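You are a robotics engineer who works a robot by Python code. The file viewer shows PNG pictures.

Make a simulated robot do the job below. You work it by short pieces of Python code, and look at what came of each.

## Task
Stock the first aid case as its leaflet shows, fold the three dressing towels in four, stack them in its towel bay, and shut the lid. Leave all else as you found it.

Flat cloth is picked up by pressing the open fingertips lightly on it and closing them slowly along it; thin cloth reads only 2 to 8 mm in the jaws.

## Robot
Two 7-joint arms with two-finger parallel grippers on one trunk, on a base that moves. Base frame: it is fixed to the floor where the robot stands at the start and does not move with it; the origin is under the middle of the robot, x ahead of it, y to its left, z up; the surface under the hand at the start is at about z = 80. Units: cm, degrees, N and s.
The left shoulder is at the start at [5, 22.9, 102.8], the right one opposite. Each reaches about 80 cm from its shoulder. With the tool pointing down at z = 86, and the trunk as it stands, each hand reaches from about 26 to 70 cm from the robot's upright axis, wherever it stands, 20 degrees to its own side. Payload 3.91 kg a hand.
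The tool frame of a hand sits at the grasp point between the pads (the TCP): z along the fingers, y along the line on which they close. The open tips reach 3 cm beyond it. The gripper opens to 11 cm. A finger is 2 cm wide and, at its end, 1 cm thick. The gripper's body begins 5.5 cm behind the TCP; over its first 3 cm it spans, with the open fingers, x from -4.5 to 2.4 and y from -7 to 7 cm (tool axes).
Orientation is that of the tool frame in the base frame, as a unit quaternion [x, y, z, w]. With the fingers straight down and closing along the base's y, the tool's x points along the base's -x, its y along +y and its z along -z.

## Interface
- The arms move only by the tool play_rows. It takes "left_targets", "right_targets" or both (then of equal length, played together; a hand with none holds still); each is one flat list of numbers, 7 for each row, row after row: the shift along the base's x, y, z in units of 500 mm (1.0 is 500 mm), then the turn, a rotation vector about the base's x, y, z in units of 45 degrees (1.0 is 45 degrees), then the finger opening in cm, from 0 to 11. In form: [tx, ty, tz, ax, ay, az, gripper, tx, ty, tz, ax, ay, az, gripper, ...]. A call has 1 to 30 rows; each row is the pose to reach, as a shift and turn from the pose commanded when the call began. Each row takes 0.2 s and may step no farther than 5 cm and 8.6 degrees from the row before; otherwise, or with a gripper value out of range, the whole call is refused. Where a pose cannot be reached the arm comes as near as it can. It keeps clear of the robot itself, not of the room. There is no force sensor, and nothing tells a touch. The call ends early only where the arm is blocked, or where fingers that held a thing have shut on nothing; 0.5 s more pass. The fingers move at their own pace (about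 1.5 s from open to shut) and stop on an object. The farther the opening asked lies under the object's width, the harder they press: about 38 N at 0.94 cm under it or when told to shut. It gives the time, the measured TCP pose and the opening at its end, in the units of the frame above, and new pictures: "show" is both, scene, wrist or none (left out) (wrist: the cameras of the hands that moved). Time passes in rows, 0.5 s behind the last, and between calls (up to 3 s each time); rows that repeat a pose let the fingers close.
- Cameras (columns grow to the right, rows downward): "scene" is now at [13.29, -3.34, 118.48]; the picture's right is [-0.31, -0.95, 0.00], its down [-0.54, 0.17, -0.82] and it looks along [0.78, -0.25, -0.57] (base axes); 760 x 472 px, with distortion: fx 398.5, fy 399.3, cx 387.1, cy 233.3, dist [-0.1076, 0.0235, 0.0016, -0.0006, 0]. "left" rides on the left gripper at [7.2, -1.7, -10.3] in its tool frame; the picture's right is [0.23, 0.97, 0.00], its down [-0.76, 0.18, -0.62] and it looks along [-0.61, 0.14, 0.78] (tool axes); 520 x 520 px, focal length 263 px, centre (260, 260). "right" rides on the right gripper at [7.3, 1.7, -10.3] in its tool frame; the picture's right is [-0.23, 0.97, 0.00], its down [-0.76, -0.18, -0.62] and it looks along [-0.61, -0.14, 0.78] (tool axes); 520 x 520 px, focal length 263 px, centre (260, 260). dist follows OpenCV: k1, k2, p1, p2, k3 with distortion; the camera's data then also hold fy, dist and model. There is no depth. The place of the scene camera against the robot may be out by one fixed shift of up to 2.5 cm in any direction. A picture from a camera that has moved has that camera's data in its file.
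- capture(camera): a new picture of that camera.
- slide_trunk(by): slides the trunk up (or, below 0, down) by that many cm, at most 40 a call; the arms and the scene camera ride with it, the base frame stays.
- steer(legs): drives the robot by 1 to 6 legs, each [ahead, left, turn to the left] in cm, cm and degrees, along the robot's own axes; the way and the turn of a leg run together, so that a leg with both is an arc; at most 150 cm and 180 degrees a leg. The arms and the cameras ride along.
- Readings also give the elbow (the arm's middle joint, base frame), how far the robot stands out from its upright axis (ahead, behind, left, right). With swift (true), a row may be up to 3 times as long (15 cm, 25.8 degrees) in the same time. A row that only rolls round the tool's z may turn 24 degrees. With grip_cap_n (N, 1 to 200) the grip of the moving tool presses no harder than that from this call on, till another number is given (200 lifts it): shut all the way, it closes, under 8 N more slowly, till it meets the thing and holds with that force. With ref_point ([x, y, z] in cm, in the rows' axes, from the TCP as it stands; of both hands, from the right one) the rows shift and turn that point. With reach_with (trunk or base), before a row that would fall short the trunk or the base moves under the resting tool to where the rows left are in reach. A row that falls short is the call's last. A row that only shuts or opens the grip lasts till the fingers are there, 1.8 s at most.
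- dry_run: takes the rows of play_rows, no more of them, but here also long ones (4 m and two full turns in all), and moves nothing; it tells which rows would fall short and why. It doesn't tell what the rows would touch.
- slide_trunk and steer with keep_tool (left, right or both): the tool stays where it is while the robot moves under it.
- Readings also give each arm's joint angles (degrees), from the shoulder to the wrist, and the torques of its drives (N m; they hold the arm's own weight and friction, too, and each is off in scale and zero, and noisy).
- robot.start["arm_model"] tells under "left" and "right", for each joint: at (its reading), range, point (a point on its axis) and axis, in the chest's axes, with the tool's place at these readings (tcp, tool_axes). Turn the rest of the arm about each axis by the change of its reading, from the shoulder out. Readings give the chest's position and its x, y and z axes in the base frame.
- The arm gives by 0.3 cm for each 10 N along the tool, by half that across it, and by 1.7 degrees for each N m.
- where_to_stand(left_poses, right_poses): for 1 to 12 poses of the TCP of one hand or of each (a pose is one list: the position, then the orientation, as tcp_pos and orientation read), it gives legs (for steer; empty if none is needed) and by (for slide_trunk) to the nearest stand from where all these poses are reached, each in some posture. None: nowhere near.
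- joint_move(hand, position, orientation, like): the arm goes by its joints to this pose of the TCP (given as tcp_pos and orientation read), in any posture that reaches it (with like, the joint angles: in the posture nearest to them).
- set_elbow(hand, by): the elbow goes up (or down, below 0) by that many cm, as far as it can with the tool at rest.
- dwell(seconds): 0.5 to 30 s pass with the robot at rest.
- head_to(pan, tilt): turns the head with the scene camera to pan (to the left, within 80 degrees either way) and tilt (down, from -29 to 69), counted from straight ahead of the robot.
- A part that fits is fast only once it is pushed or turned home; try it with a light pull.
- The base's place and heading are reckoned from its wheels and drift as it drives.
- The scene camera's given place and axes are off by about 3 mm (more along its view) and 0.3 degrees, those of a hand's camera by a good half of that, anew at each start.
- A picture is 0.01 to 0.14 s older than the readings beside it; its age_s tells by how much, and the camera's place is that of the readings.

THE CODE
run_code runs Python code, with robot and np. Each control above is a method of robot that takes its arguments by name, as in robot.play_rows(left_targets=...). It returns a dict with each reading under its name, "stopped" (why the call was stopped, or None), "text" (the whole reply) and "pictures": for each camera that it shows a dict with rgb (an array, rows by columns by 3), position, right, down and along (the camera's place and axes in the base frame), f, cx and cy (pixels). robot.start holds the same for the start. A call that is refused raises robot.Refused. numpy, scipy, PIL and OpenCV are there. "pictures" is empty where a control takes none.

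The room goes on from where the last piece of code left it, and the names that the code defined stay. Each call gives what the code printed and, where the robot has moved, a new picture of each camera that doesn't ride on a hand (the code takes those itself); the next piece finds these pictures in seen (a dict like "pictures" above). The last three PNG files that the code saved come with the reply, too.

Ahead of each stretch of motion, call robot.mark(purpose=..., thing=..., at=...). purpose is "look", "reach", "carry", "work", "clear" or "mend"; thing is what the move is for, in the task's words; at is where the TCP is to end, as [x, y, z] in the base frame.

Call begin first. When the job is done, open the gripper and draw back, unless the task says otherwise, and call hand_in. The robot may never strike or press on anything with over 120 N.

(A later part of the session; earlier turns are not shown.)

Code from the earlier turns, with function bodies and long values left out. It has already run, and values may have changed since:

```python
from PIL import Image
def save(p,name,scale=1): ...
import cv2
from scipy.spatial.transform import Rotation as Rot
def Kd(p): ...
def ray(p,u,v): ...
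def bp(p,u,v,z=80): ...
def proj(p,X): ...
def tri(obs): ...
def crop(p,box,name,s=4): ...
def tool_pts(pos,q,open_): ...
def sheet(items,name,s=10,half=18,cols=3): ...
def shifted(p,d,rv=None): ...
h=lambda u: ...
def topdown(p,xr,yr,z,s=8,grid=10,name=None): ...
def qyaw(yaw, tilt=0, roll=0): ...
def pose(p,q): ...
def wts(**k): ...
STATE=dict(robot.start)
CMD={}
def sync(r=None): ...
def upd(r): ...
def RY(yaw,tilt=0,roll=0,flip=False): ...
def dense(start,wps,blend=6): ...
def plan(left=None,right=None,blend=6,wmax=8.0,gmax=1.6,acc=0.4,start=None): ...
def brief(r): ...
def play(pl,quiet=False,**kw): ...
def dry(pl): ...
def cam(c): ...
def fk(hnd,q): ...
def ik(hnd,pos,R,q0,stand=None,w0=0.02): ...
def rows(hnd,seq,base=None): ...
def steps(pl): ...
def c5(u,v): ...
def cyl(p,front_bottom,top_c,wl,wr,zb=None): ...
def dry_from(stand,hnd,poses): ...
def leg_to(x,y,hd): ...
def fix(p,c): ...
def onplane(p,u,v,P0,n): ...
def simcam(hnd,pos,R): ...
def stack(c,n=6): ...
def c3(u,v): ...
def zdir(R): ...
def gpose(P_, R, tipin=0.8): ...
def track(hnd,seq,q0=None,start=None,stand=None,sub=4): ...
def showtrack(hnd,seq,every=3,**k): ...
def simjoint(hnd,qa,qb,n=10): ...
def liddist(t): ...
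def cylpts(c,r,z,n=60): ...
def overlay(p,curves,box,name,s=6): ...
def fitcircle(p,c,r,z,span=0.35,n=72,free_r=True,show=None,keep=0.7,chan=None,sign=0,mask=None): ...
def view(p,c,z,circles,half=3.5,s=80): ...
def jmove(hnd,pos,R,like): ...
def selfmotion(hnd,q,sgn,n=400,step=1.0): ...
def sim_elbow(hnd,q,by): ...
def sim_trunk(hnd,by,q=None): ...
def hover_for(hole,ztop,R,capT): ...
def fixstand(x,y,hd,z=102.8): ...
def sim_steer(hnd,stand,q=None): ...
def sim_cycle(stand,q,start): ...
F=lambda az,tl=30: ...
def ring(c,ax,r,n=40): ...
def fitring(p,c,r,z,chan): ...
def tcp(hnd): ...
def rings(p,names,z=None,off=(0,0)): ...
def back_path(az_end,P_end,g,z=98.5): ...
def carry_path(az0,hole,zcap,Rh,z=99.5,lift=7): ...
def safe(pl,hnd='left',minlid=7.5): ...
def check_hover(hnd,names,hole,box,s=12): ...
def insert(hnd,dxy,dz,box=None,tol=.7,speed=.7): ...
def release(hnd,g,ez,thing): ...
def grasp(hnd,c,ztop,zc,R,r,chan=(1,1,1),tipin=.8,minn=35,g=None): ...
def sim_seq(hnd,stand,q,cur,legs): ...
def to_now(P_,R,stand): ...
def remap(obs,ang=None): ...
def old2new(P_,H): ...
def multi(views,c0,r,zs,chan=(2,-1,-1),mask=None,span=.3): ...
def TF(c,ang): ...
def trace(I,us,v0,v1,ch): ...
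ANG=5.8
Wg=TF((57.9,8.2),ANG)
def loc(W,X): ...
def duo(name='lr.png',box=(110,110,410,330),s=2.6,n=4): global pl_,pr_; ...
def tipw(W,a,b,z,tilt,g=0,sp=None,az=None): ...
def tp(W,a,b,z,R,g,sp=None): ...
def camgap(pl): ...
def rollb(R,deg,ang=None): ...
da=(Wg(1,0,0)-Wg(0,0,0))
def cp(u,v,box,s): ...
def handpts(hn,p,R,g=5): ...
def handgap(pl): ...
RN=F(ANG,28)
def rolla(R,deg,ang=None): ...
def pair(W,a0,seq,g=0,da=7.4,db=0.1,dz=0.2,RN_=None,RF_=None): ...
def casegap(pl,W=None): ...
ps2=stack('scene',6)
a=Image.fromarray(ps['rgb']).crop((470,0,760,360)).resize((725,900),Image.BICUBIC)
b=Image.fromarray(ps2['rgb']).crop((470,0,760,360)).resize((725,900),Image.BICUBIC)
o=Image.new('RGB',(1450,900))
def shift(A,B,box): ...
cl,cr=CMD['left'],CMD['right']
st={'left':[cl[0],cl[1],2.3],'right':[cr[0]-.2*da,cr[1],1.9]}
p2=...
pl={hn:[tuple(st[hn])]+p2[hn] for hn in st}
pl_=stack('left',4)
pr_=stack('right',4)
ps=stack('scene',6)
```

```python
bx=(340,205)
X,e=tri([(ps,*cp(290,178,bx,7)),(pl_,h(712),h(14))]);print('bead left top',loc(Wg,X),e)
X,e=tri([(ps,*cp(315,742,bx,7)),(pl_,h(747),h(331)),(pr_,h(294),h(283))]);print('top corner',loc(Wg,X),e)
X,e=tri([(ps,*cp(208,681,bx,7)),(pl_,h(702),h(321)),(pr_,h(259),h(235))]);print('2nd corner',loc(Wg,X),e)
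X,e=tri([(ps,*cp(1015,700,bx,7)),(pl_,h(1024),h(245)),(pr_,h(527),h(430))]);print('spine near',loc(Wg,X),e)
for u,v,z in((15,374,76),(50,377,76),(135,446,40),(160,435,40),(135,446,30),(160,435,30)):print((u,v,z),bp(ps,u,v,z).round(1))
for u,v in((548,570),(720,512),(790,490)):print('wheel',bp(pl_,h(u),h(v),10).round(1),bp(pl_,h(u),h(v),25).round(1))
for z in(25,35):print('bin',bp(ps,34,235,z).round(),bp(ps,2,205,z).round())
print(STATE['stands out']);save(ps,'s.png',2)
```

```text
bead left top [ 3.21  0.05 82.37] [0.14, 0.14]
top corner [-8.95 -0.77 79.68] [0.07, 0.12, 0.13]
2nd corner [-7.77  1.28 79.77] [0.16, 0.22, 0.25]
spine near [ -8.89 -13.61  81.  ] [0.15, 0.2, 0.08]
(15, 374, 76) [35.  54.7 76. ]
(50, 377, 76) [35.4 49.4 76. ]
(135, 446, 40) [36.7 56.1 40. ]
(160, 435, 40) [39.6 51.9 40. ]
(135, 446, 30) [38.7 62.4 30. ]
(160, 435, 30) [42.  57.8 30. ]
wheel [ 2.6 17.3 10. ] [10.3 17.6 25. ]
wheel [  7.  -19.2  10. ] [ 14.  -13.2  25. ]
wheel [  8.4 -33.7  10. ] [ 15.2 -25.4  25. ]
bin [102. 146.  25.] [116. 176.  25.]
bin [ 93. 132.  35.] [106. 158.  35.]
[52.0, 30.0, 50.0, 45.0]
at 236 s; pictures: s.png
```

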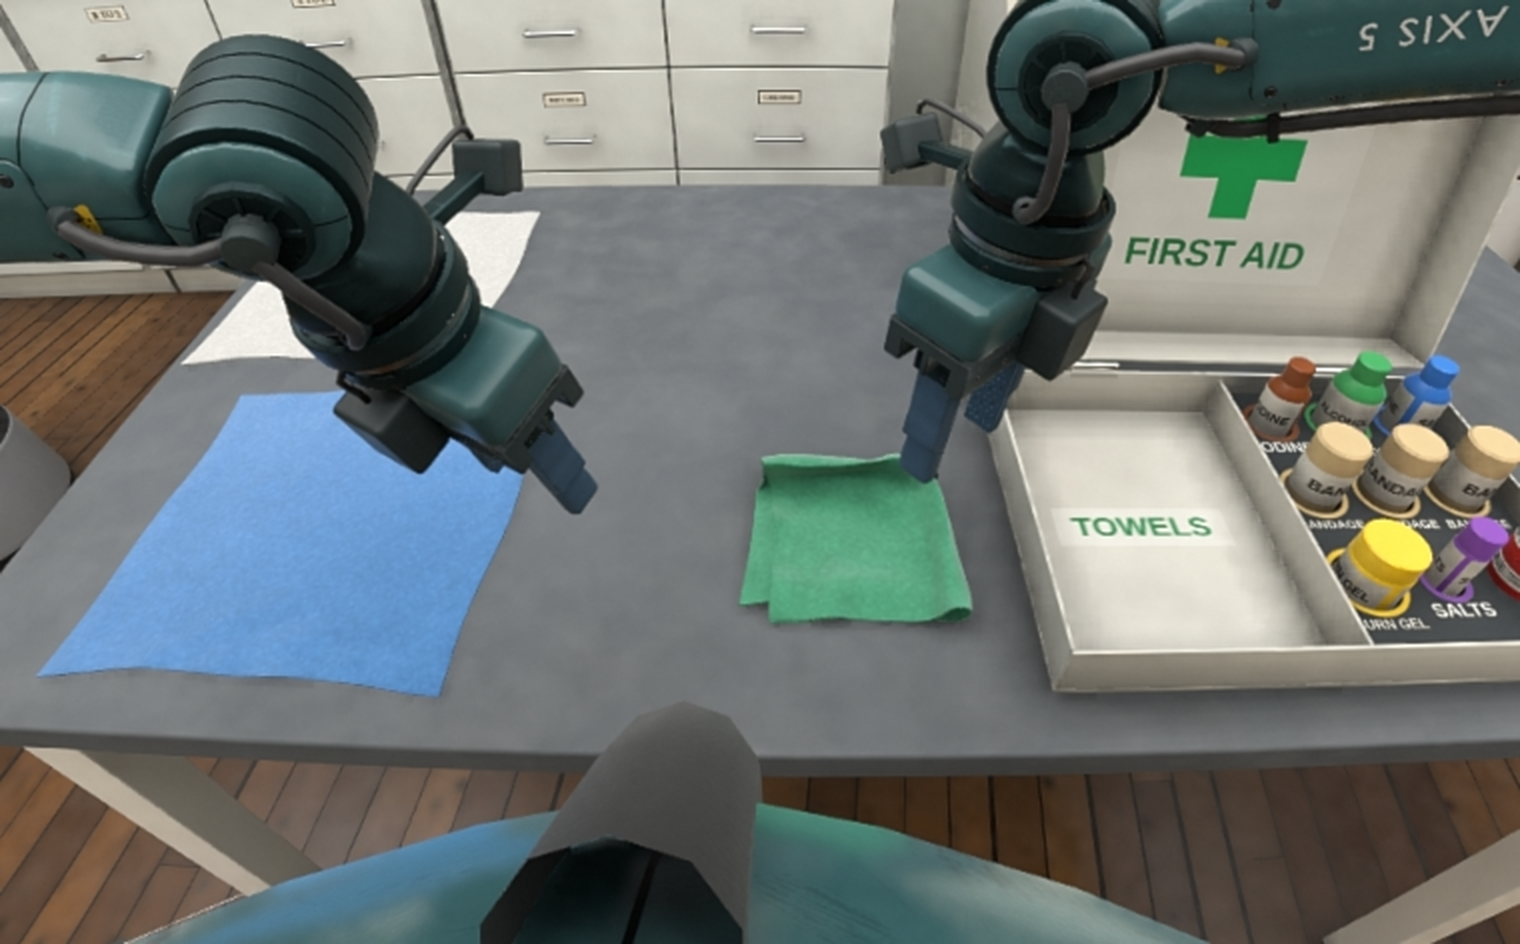

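```python
def sim2(stand,legs,cur=None,q=None,show=True):
    # legs: list of (name, dict(left=wps,right=wps))
    if cur is None:
        x,y,hd=STATE['robot x, y, heading'];Rd=Rot.from_euler('z',stand[2]-hd,degrees=True);dz=stand[3]-STATE['chest position'][2]
        cur={hn:[Rd.apply(CMD[hn][0]-[x,y,0])+[stand[0],stand[1],dz],Rd*CMD[hn][1],CMD[hn][2]] for hn in CMD}
        q={hn:np.array(STATE[hn+'_joint angles']) for hn in CMD}
    cur=dict(cur);q=dict(q);worst=0
    for n_,w in legs:
        p_=plan(**w,start=cur,blend=2.5);s=f'{n_:8s}'
        for hn in p_:
            t=track(hn,p_[hn],q0=q[hn],stand=stand);q[hn]=t[-1][0];cur[hn]=list(p_[hn][-1]);Q=np.array([a[0] for a in t]);e=max(a[2] for a in t);worst=max(worst,e)
            s+=f" | {hn[0]} {q[hn].round().astype(int).tolist()} e{e:.1f} J2min {Q[:,1].min():.0f} J4 {Q[:,3].min():.0f}-{Q[:,3].max():.0f} lid {liddist(t).min():.0f}"
        if len(p_)==2: s+=f' gap {handgap(p_).min()}'
        if show: print(s)
    return cur,q,worst
RL=F(ANG-90,5);RR=F(ANG+90,5)
def two(W,bc,seq,half=12.3,g=0,dz=.25,da=0):
    return dict(left=[tp(W,s[0],bc+s[1]+half,s[2],rollb(RL,s[3]),g,s[4]) for s in seq],right=[tp(W,s[0]+da,bc+s[1]-half,s[2]+dz,rollb(RR,s[3]),g,s[4]) for s in seq])
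S2=Wg(-49,24,0);stand=(S2[0],S2[1],ANG,110.8);print(stand)
legs=[('reach',two(Wg,33.5,[(-.4,0,84,0,4.6),(-.4,0,79.8,0,1.2)],g=5)),
('lift',two(Wg,33.5,[(1,-2,87,0,2.8),(7.5,-11,95.5,-5,3.2)])),
('lay',two(Wg,33.5,[(4.5,-12,91,-20,2.6),(-1.5,-12,85,-36,2.6),(-8,-12,81.2,-48,2.4)])),
('clear',two(Wg,21.5,[(-10.5,0,85,-36,2.6),(-7,0,90,-10,3)],g=4)),
('reach2',pair(Wg,-7,[(0,21.5,84,0,4),(0,21.5,80,0,1)],g=5,da=10)),
('lift2',pair(Wg,-7,[(0,23,87,0,3),(0,28,95,15,3)],da=10)),
('lay2',pair(Wg,-7,[(0,29,93,22,3),(0,23,89.3,22,3),(0,17,84.6,22,3),(0,12.7,81.3,22,3)],da=10))]
_=sim2(stand,legs)
```

```text
(np.float64(6.725494134998666), np.float64(27.125378449926544), 5.8, 110.8)
reach    | l [92, 46, -109, 94, -86, 69, -43] e0.0 J2min 46 J4 94-124 lid 67 | r [97, 15, -117, 84, -77, 62, -26] e0.0 J2min 15 J4 84-107 lid 34 gap 6.8
lift     | l [104, 24, -100, 74, -77, 82, -42] e0.0 J2min 24 J4 74-94 lid 58 | r [110, 27, -111, 76, -70, 77, -46] e0.0 J2min 15 J4 76-85 lid 30 gap 6.8
lay      | l [99, 23, -136, 135, -162, 80, 43] e0.0 J2min 23 J4 80-135 lid 58 | r [107, 28, -145, 138, -163, 73, 45] e1.1 J2min 28 J4 82-138 lid 30 gap 6.8
clear    | l [120, 32, -123, 118, -83, 58, -11] e0.0 J2min 24 J4 118-139 lid 62 | r [135, 31, -142, 120, -73, 45, -22] e0.4 J2min 30 J4 120-142 lid 36 gap 6.8
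reach2   | l [102, 2, -123, 109, -118, 66, 119] e0.0 J2min 2 J4 109-120 lid 52 | r [102, -6, -142, 54, -34, 69, 36] e0.0 J2min -6 J4 54-119 lid 38 gap 1.4
lift2    | l [123, 9, -113, 115, -93, 81, 99] e0.0 J2min 2 J4 110-116 lid 52 | r [114, -2, -130, 54, -25, 75, 35] e0.0 J2min -7 J4 54-55 lid 39 gap 6.3
lay2     | l [92, -23, -114, 76, -107, 91, 96] e0.0 J2min -23 J4 76-115 lid 41 | r [103, 21, -136, 69, -31, 60, 17] e0.0 J2min -1 J4 56-69 lid 25 gap 6.3
at 236 s; pictures: none, as the robot has not moved
```

```python
S2=Wg(-50,24,0)
robot.mark(purpose="reach", thing="blue dressing towel", at=list(Wg(-0.4,45.8,83)))
lg=leg_to(S2[0],S2[1],ANG);print(lg)
r=robot.steer(legs=[lg]);upd(r);sync(r);brief(r)
ps=stack('scene',5);save(ps,'s.png',2);topdown(ps,(35,110),(-20,75),79.8,s=10,grid=10,name='td.png')
```

```text
[-0.6301390122532772, 24.48288411557442, -0.7000000000000002]
t=238.5 stopped=None
 left: [44.78, 43.37, 94.92] err [0. 0. 0.] rot 0.0 open 4.9 J [105.5, 46.5, -102.7, 125.6, -96.0, 70.8, 49.8] elb [28.11, 73.5, 116.5]
 right: [50.47, 20.22, 95.0] err [0. 0. 0.] rot 0.0 open 5.01 J [118.2, 32.0, -118.9, 107.7, -72.4, 66.9, 22.6] elb [38.9, -7.7, 122.91]
 base [5.64, 26.77, 5.7] chest [5.73, 26.85, 110.85]
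at 239 s; pictures: scene, s.png, td.png
```

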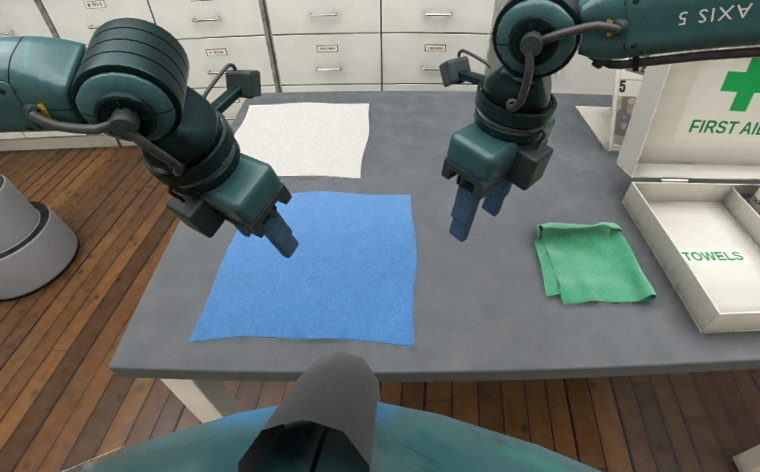

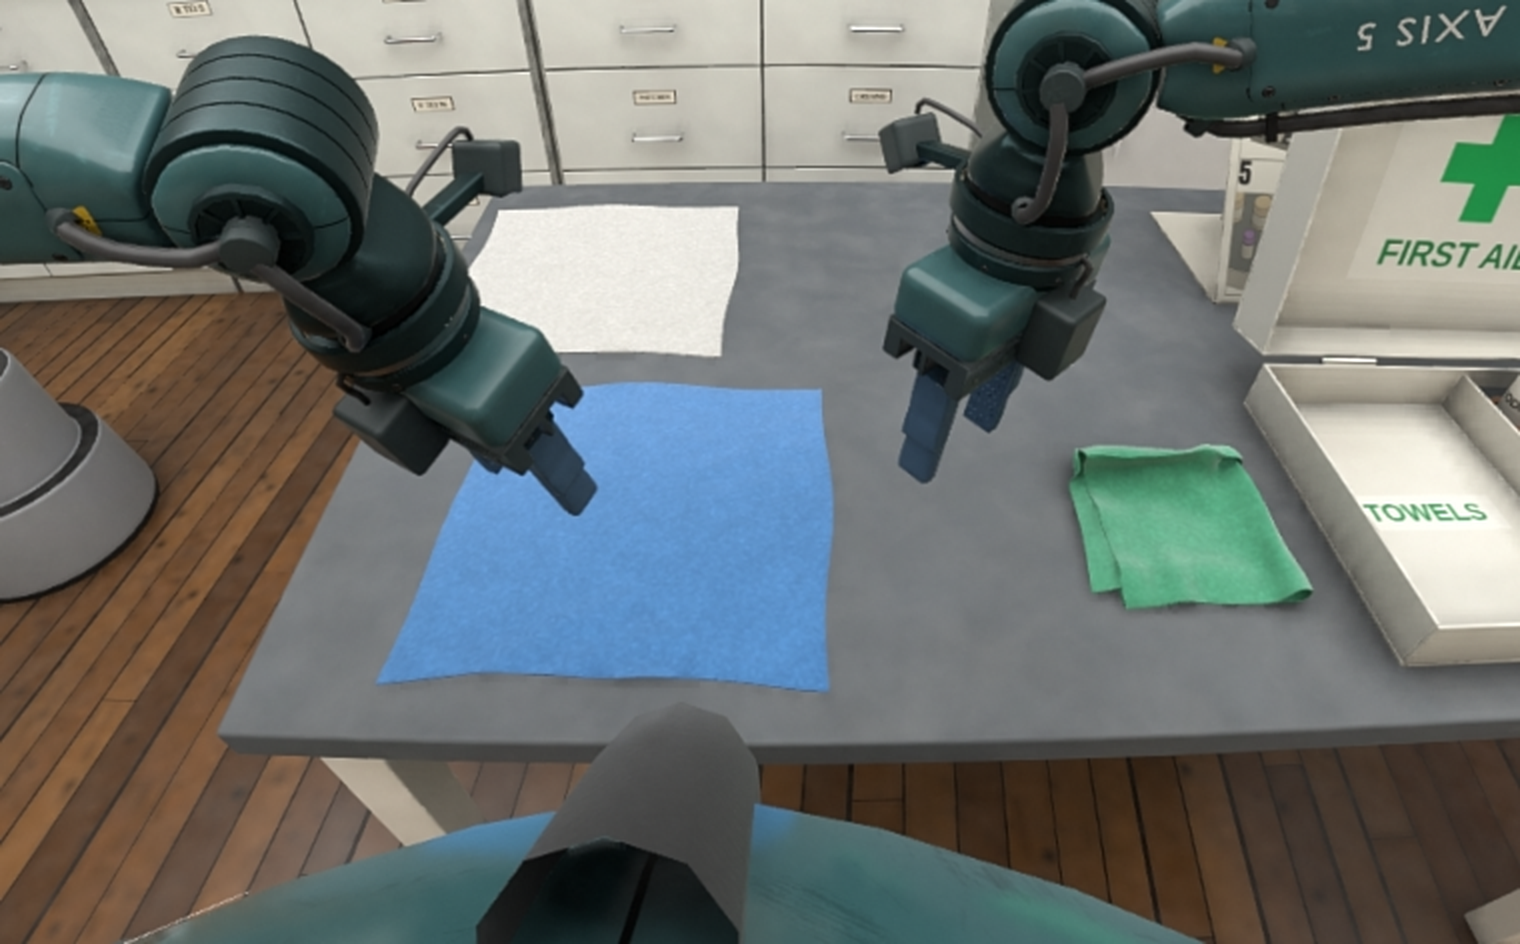

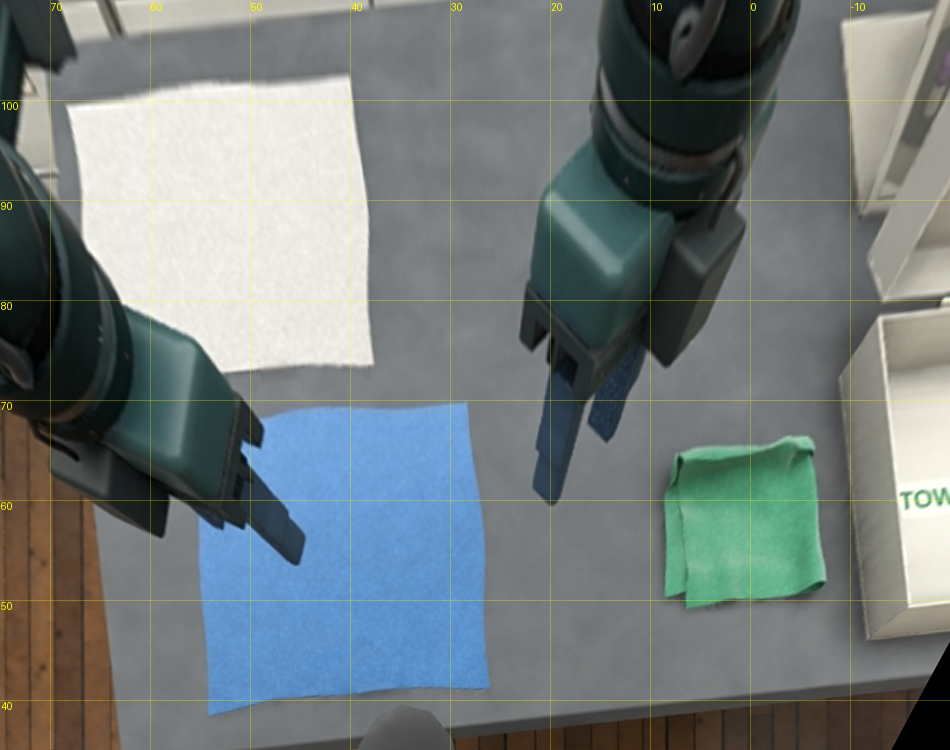

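```python
for n_,u,v in(('NL',378,683),('NR',829,691),('FR',822,390),('Rmid',833,520),('Lmid',446,520),('nearmid',600,677),('farmid',640,383)):print(n_,loc(Wg,bp(ps,h(u),h(v),79.8)))
print(loc(Wg,[67.1,56.8,0]))
pl=plan(left=[tp(Wg,-1,45,86,F(ANG-80,6),5),tp(Wg,-.4,45.3,82.4,RL,5,2.5)],right=[tp(Wg,-1,20,86.3,F(ANG+82,5),5),tp(Wg,-.5,20.6,82.7,RR,5,2.5)],blend=2.5)
safe(pl,'left');safe(pl,'right');print(handgap(pl));assert handgap(pl).min()>3
play(pl)
pl_=stack('left',4);pr_=stack('right',4);save(pl_,'l.png',2);save(pr_,'r.png',2)
```

```text
NL [-14.67  47.57  79.8 ]
NR [-14.79  19.42  79.8 ]
FR [13.77 18.75 79.8 ]
Rmid [-0.99 18.53 79.8 ]
Lmid [-1.13 47.06 79.8 ]
nearmid [-13.92  33.55  79.8 ]
farmid [14.71 34.53 79.8 ]
[14.06 47.42  0.  ]
model end q [  94.   45. -107.   93.  -84.   72.  -44.] elb [ 30.  73. 112.] elb zmin 112 lid 67.1 maxerr 0.0 every row is in reach
model end q [  99.   15. -115.   83.  -75.   65.  -28.] elb [ 44.   1. 115.] elb zmin 115 lid 35.0 maxerr 0.02 every row is in reach
[13.2 11.8 10.5  9.4  8.5  7.9  7.5  7.1  6.9]
rows 9
t=240.8 stopped=None
 left: [52.9, 53.51, 85.38] err [ 0.    0.02 -0.01] rot 0.2 open 4.9 J [93.4, 44.5, -106.7, 92.4, -84.7, 72.0, -43.8] elb [29.59, 72.79, 111.72]
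 right: [55.31, 28.39, 85.64] err [-0.04  0.01 -0.05] rot 0.3 open 5.01 J [98.9, 15.7, -114.5, 83.3, -76.0, 65.1, -27.3] elb [43.7, 1.1, 114.8]
 base [5.64, 26.8, 5.7] chest [5.71, 26.89, 110.9]
at 241 s; pictures: scene, l.png, r.png
```

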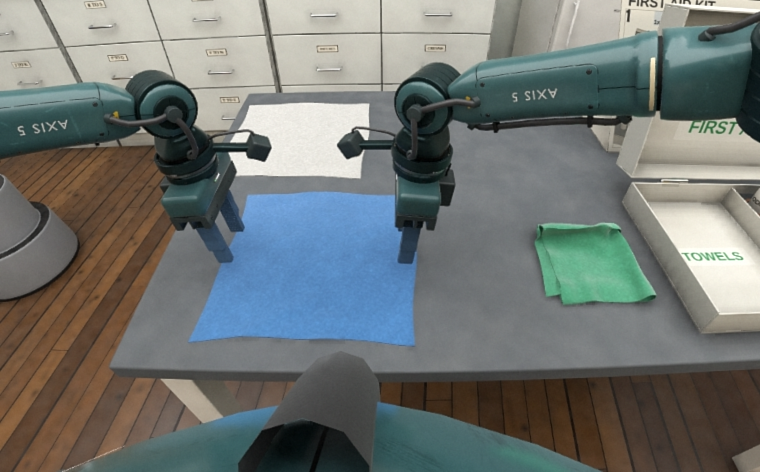

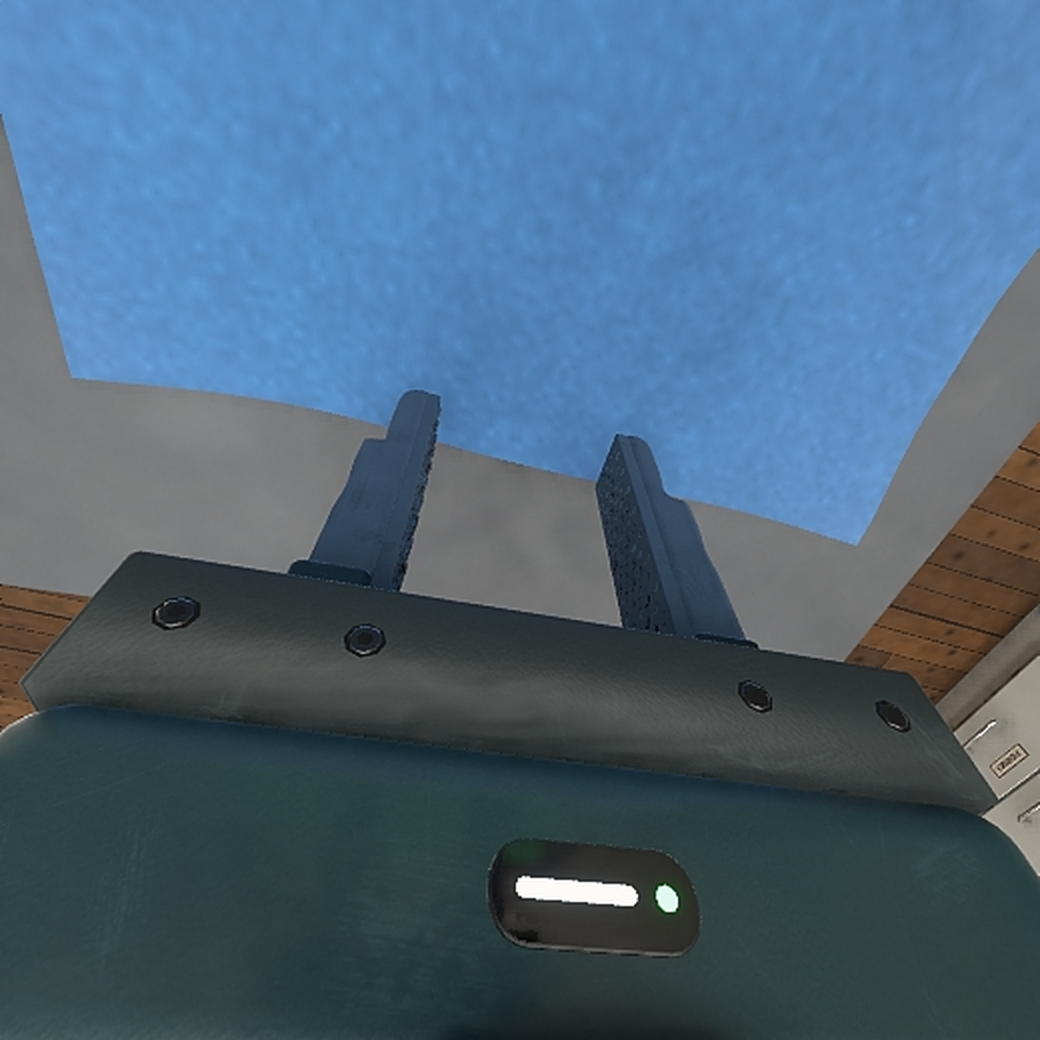

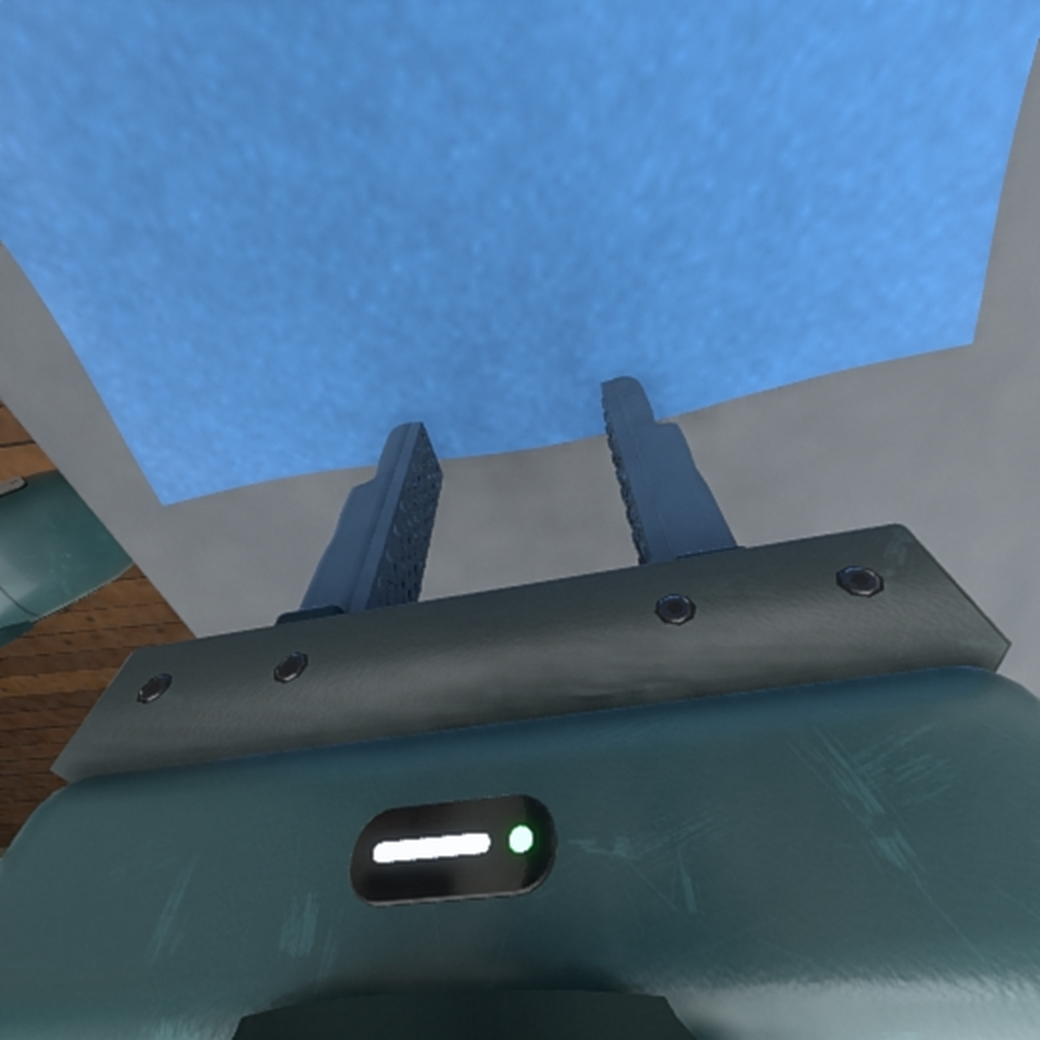

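```python
def side(p,c1,c2,e,z):
    A=loc(Wg,bp(p,h(c1[0]),h(c1[1]),z));B=loc(Wg,bp(p,h(c2[0]),h(c2[1]),z));E=loc(Wg,bp(p,h(e[0]),h(e[1]),z))
    print(z,A,B,'len',np.linalg.norm(A-B).round(2),'mid',((A+B)/2).round(2),'edge',E);return (A+B)/2,E
mL,eL=side(pl_,(72,378),(857,545),(520,465),79.8)
mR,eR=side(pr_,(163,505),(974,343),(520,450),80.2)
aL,bL,aR,bR=mL[0],eL[1]-1.7,mR[0],eR[1]+1.7
pl=plan(left=[tp(Wg,aL,bL,79.6,RL,5,1.2)],right=[tp(Wg,aR,bR,79.95,RR,5,1.2)])
play(pl);duo()
```

```text
79.8 [13.51 47.26 79.8 ] [-14.41  47.76  79.8 ] len 27.92 mid [-0.45 47.51 79.8 ] edge [-0.78 47.2  79.8 ]
80.2 [-14.44  19.61  80.2 ] [13.41 19.43 80.2 ] len 27.85 mid [-0.51 19.52 80.2 ] edge [-0.84 18.92 80.2 ]
rows 4
t=241.8 stopped=None
 left: [52.86, 53.7, 82.88] err [0.03 0.02 0.29] rot 0.3 open 4.9 J [90.6, 44.0, -107.4, 91.1, -86.5, 69.4, -44.0] elb [29.79, 72.7, 110.51]
 right: [55.29, 28.46, 83.2] err [-0.04  0.06  0.26] rot 0.4 open 5.01 J [96.3, 15.0, -115.7, 82.0, -77.9, 62.8, -27.1] elb [43.89, 1.51, 113.4]
 base [5.63, 26.8, 5.7] chest [5.66, 26.85, 110.93]
at 242 s; pictures: scene, lr.png
```

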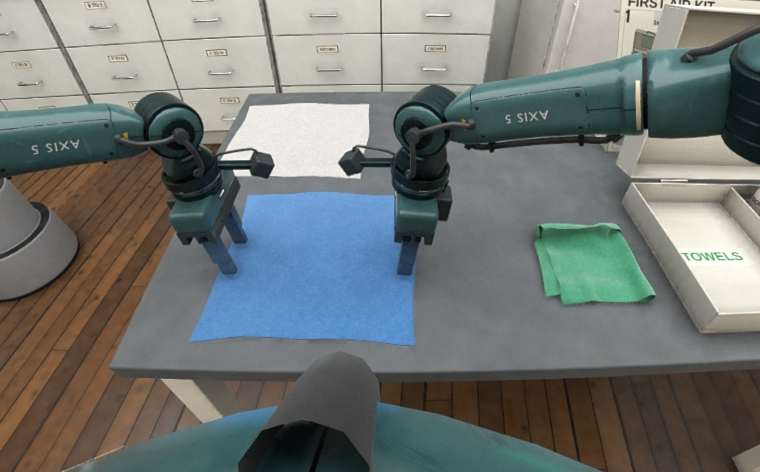

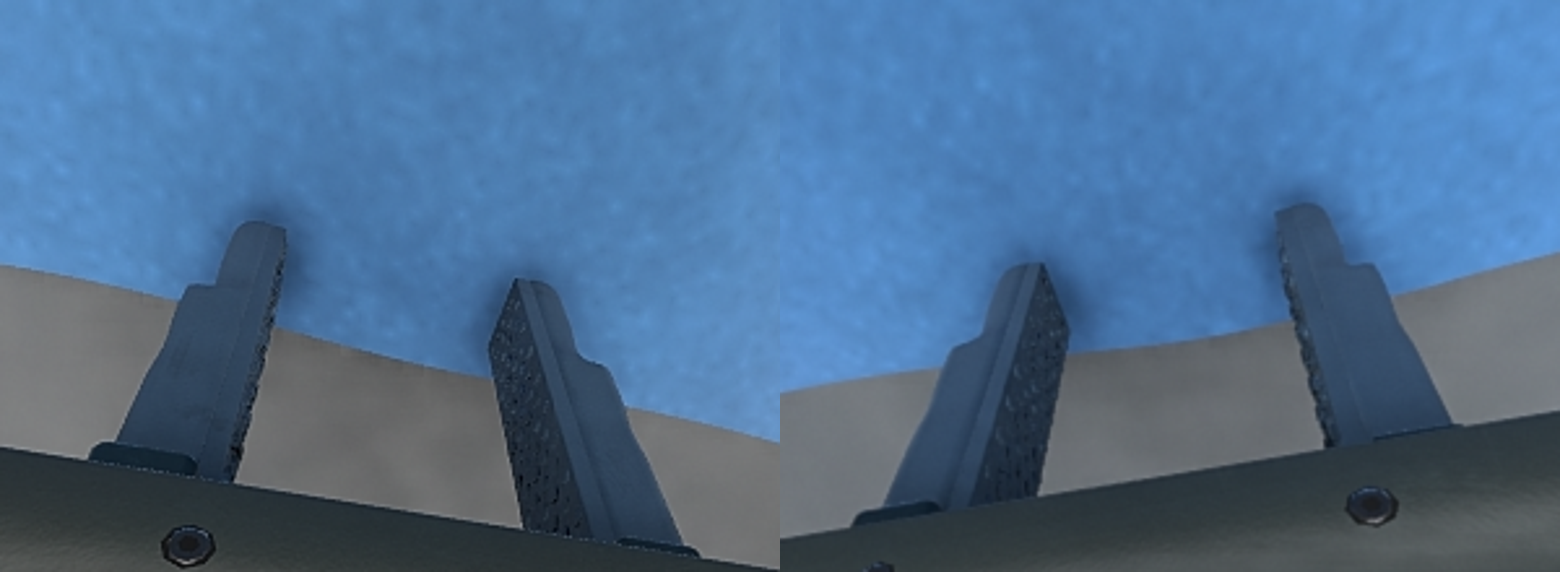

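```python
def close2(gs=(4.4,3.8,3.2,2.6,2.0,1.4,0.7,0,0),dzL=0,dzR=0):
    cl,cr=CMD['left'],CMD['right']
    return play({'left':[(cl[0]+[0,0,dzL],cl[1],g) for g in gs],'right':[(cr[0]+[0,0,dzR],cr[1],g) for g in gs]})
robot.mark(purpose="work", thing="blue dressing towel, pinch the midline", at=list(CMD['left'][0]))
close2(dzL=-.05,dzR=-.08)
pl_=stack('left',3);pr_=stack('right',3);save(pl_,'l.png',2);save(pr_,'r.png',2)
```

```text
rows 9
t=260.0 stopped=None
 left: [52.9, 53.69, 82.87] err [0.07 0.01 0.33] rot 0.1 open 0.23 J [90.4, 43.9, -107.2, 90.9, -86.3, 69.5, -44.4] elb [29.82, 72.6, 110.52]
 right: [55.3, 28.48, 83.21] err [-0.03  0.08  0.35] rot 0.5 open 0.23 J [96.1, 15.2, -115.4, 82.0, -77.8, 62.7, -27.7] elb [43.91, 1.4, 113.31]
 base [5.64, 26.8, 5.7] chest [5.65, 26.85, 110.9]
at 260 s; pictures: scene, l.png, r.png
```

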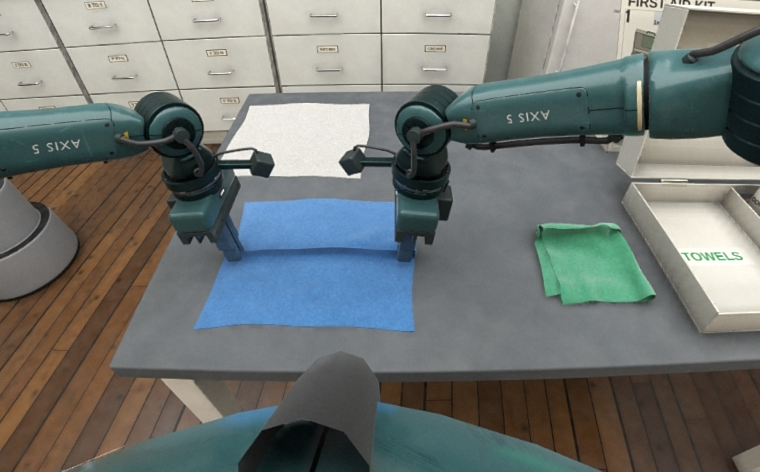

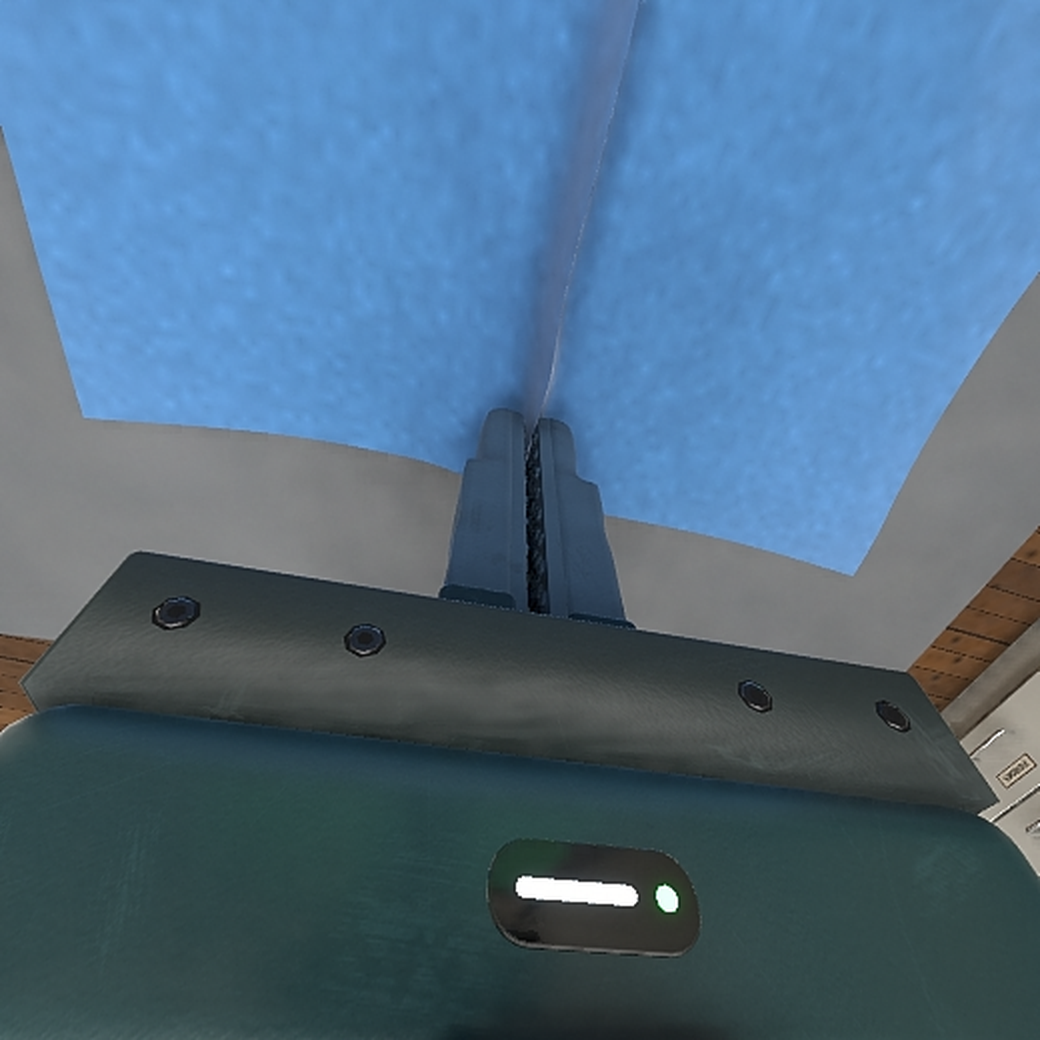

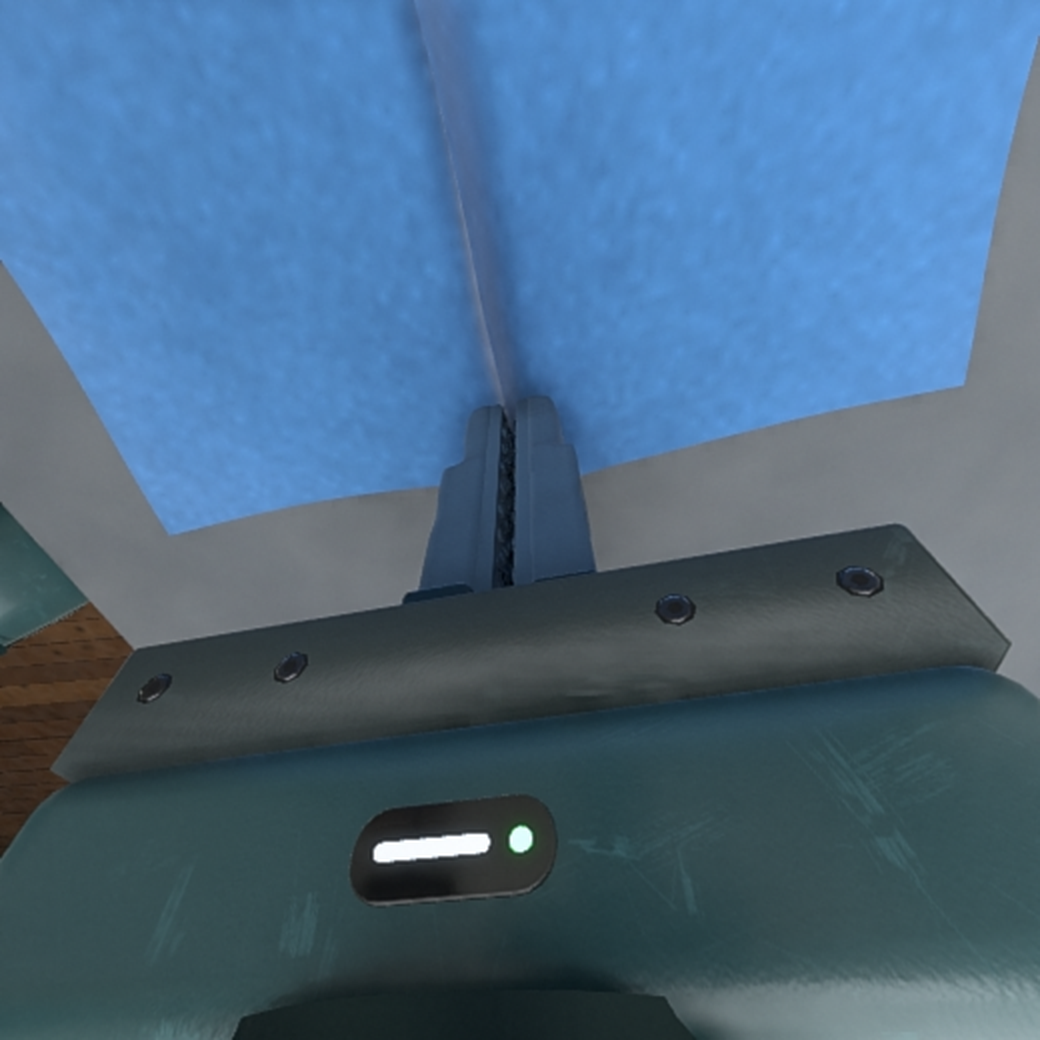

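```python
side(pl_,(84,417),(854,576),(420,460),79.8);side(pr_,(172,535),(965,385),(620,465),80.2)
half=(bL-bR)/2;bc=(bL+bR)/2;print(half,bc)
robot.mark(purpose="work", thing="blue dressing towel, first fold", at=list(Wg(-9,bc-12+half,83.2)))
seq=[(0.5,-1,86,0,2.4),(6.5,-9,95.6,-8,3.2),(7.2,-12,93,-18,2.8),(2.8,-12,89,-28,2.6),(-2.5,-12,84.4,-38,2.6),(-7.2,-12,81.2,-46,2.2)]
pl=plan(**two(Wg,bc,seq,half=half,da=-.05),blend=2.5)
safe(pl,'left');safe(pl,'right');print(handgap(pl).min(),len(pl['left']),min(handpts(hn,*pl[hn][-1])[:,2].min() for hn in pl))
assert handgap(pl).min()>3
```

```text
79.8 [11.6  47.23 79.8 ] [-12.69  47.77  79.8 ] len 24.3 mid [-0.54 47.5  79.8 ] edge [ 2.45 46.55 79.8 ]
80.2 [-12.46  19.61  80.2 ] [11.75 19.48 80.2 ] len 24.21 mid [-0.36 19.55 80.2 ] edge [ 2.34 19.04 80.2 ]
12.44 33.06
model end q [  86.   34. -120.  131. -162.   79.   24.] elb [ 33.  69. 108.] elb zmin 108 lid 58.1 maxerr 0.02 right hand would fall short: row 18 (row 18: joint 5 at its end (1 is at the shoulder); short by 0.4 cm and 1.0 degrees; another posture of the arm reaches the last pose; with reach_with the robot looks for a place from which the rows are in reach)
Traceback (most recent call last):
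  File "code138", line 6, in <module>
    safe(pl,'left');safe(pl,'right');print(handgap(pl).min(),len(pl['left']),min(handpts(hn,*pl[hn][-1])[:,2].min() for hn in pl))
    ~~~~^^^^^^^^^^^
  File "code57", line 8, in safe
    assert d.startswith('every') and ld>=minlid
           ^^^^^^^^^^^^^^^^^^^^^^^^^^^^^^^^^^^^
AssertionError
at 260 s; pictures: scene
```

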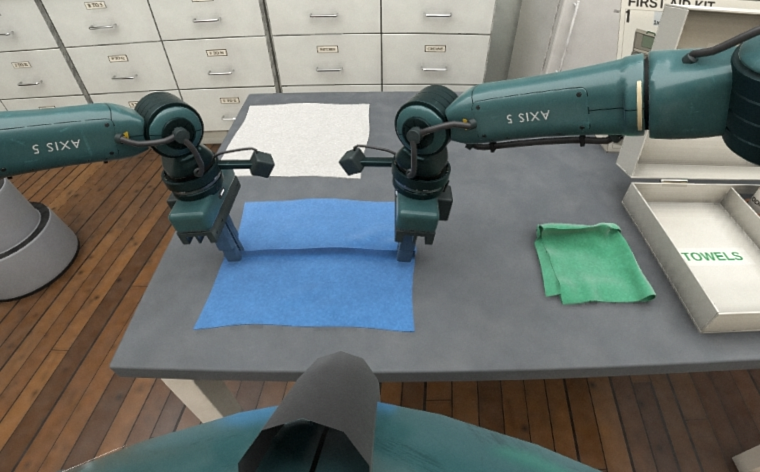

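```python
seq=[(-0.3,0,86,0,2.4),(1,-1,94.5,0,3.2),(7.2,-12,94.6,-12,3.0)]
pl=plan(**two(Wg,bc,seq,half=half,da=-.05),blend=3)
safe(pl,'left');safe(pl,'right');assert handgap(pl).min()>3
play(pl)
ps=cam('scene');crop(ps,(220,130,560,330),'c0.png',4)
seq=[(6,-12,91.6,-20,2.4),(2.6,-12,88.4,-28,2.6),(-2.5,-12,84.2,-37,2.6),(-7.0,-12,81.2,-42,2.2)]
pl=plan(**two(Wg,bc,seq,half=half,da=-.05),blend=2.5)
safe(pl,'left');safe(pl,'right');print(handgap(pl).min(),len(pl['left']),min(handpts(hn,*pl[hn][-1])[:,2].min() for hn in pl))
play(pl)
pl_=cam('left');pr_=cam('right');save(pl_,'l.png',2);save(pr_,'r.png',2)
```

```text
model end q [ 103.   26. -100.   80.  -84.   76.  -36.] elb [ 35.  64. 117.] elb zmin 111 lid 57.1 maxerr 0.02 every row is in reach
model end q [ 110.   32. -111.   83.  -77.   71.  -42.] elb [ 40.  -7. 120.] elb zmin 114 lid 30.0 maxerr 0.02 every row is in reach
rows 11
t=262.7 stopped=None
 left: [61.09, 42.5, 97.57] err [0.06 0.05 0.05] rot 0.1 open 0.23 J [103.0, 25.2, -100.3, 79.8, -84.3, 76.4, -36.5] elb [35.2, 64.51, 117.0]
 right: [63.57, 17.23, 97.75] err [ 0.02  0.05 -0.02] rot 0.2 open 0.23 J [110.8, 31.8, -111.9, 83.4, -76.9, 70.0, -42.2] elb [40.2, -7.41, 119.82]
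 base [5.64, 26.8, 5.7] chest [5.72, 26.93, 110.83]
model end q [  88.   35. -119.  131. -155.   76.   22.] elb [ 33.  69. 109.] elb zmin 109 lid 57.4 maxerr 0.02 every row is in reach
model end q [  96.   45. -128.  134. -159.   68.   21.] elb [ 38. -14. 112.] elb zmin 112 lid 30.5 maxerr 0.0 every row is in reach
7.1 10 80.46610005440759
rows 10
t=265.5 stopped=None
 left: [45.48, 40.85, 83.41] err [-0.05 -0.03 -0.01] rot 0.3 open 0.23 J [88.8, 34.3, -119.7, 130.5, -155.6, 76.0, 22.8] elb [33.1, 68.89, 109.31]
 right: [47.95, 15.64, 83.62] err [-0.1   0.04 -0.05] rot 0.2 open 0.23 J [94.8, 45.3, -127.5, 134.5, -159.2, 68.6, 21.1] elb [38.0, -13.8, 111.6]
 base [5.64, 26.8, 5.7] chest [5.73, 26.89, 110.87]
at 265 s; pictures: scene, c0.png, l.png, r.png
```

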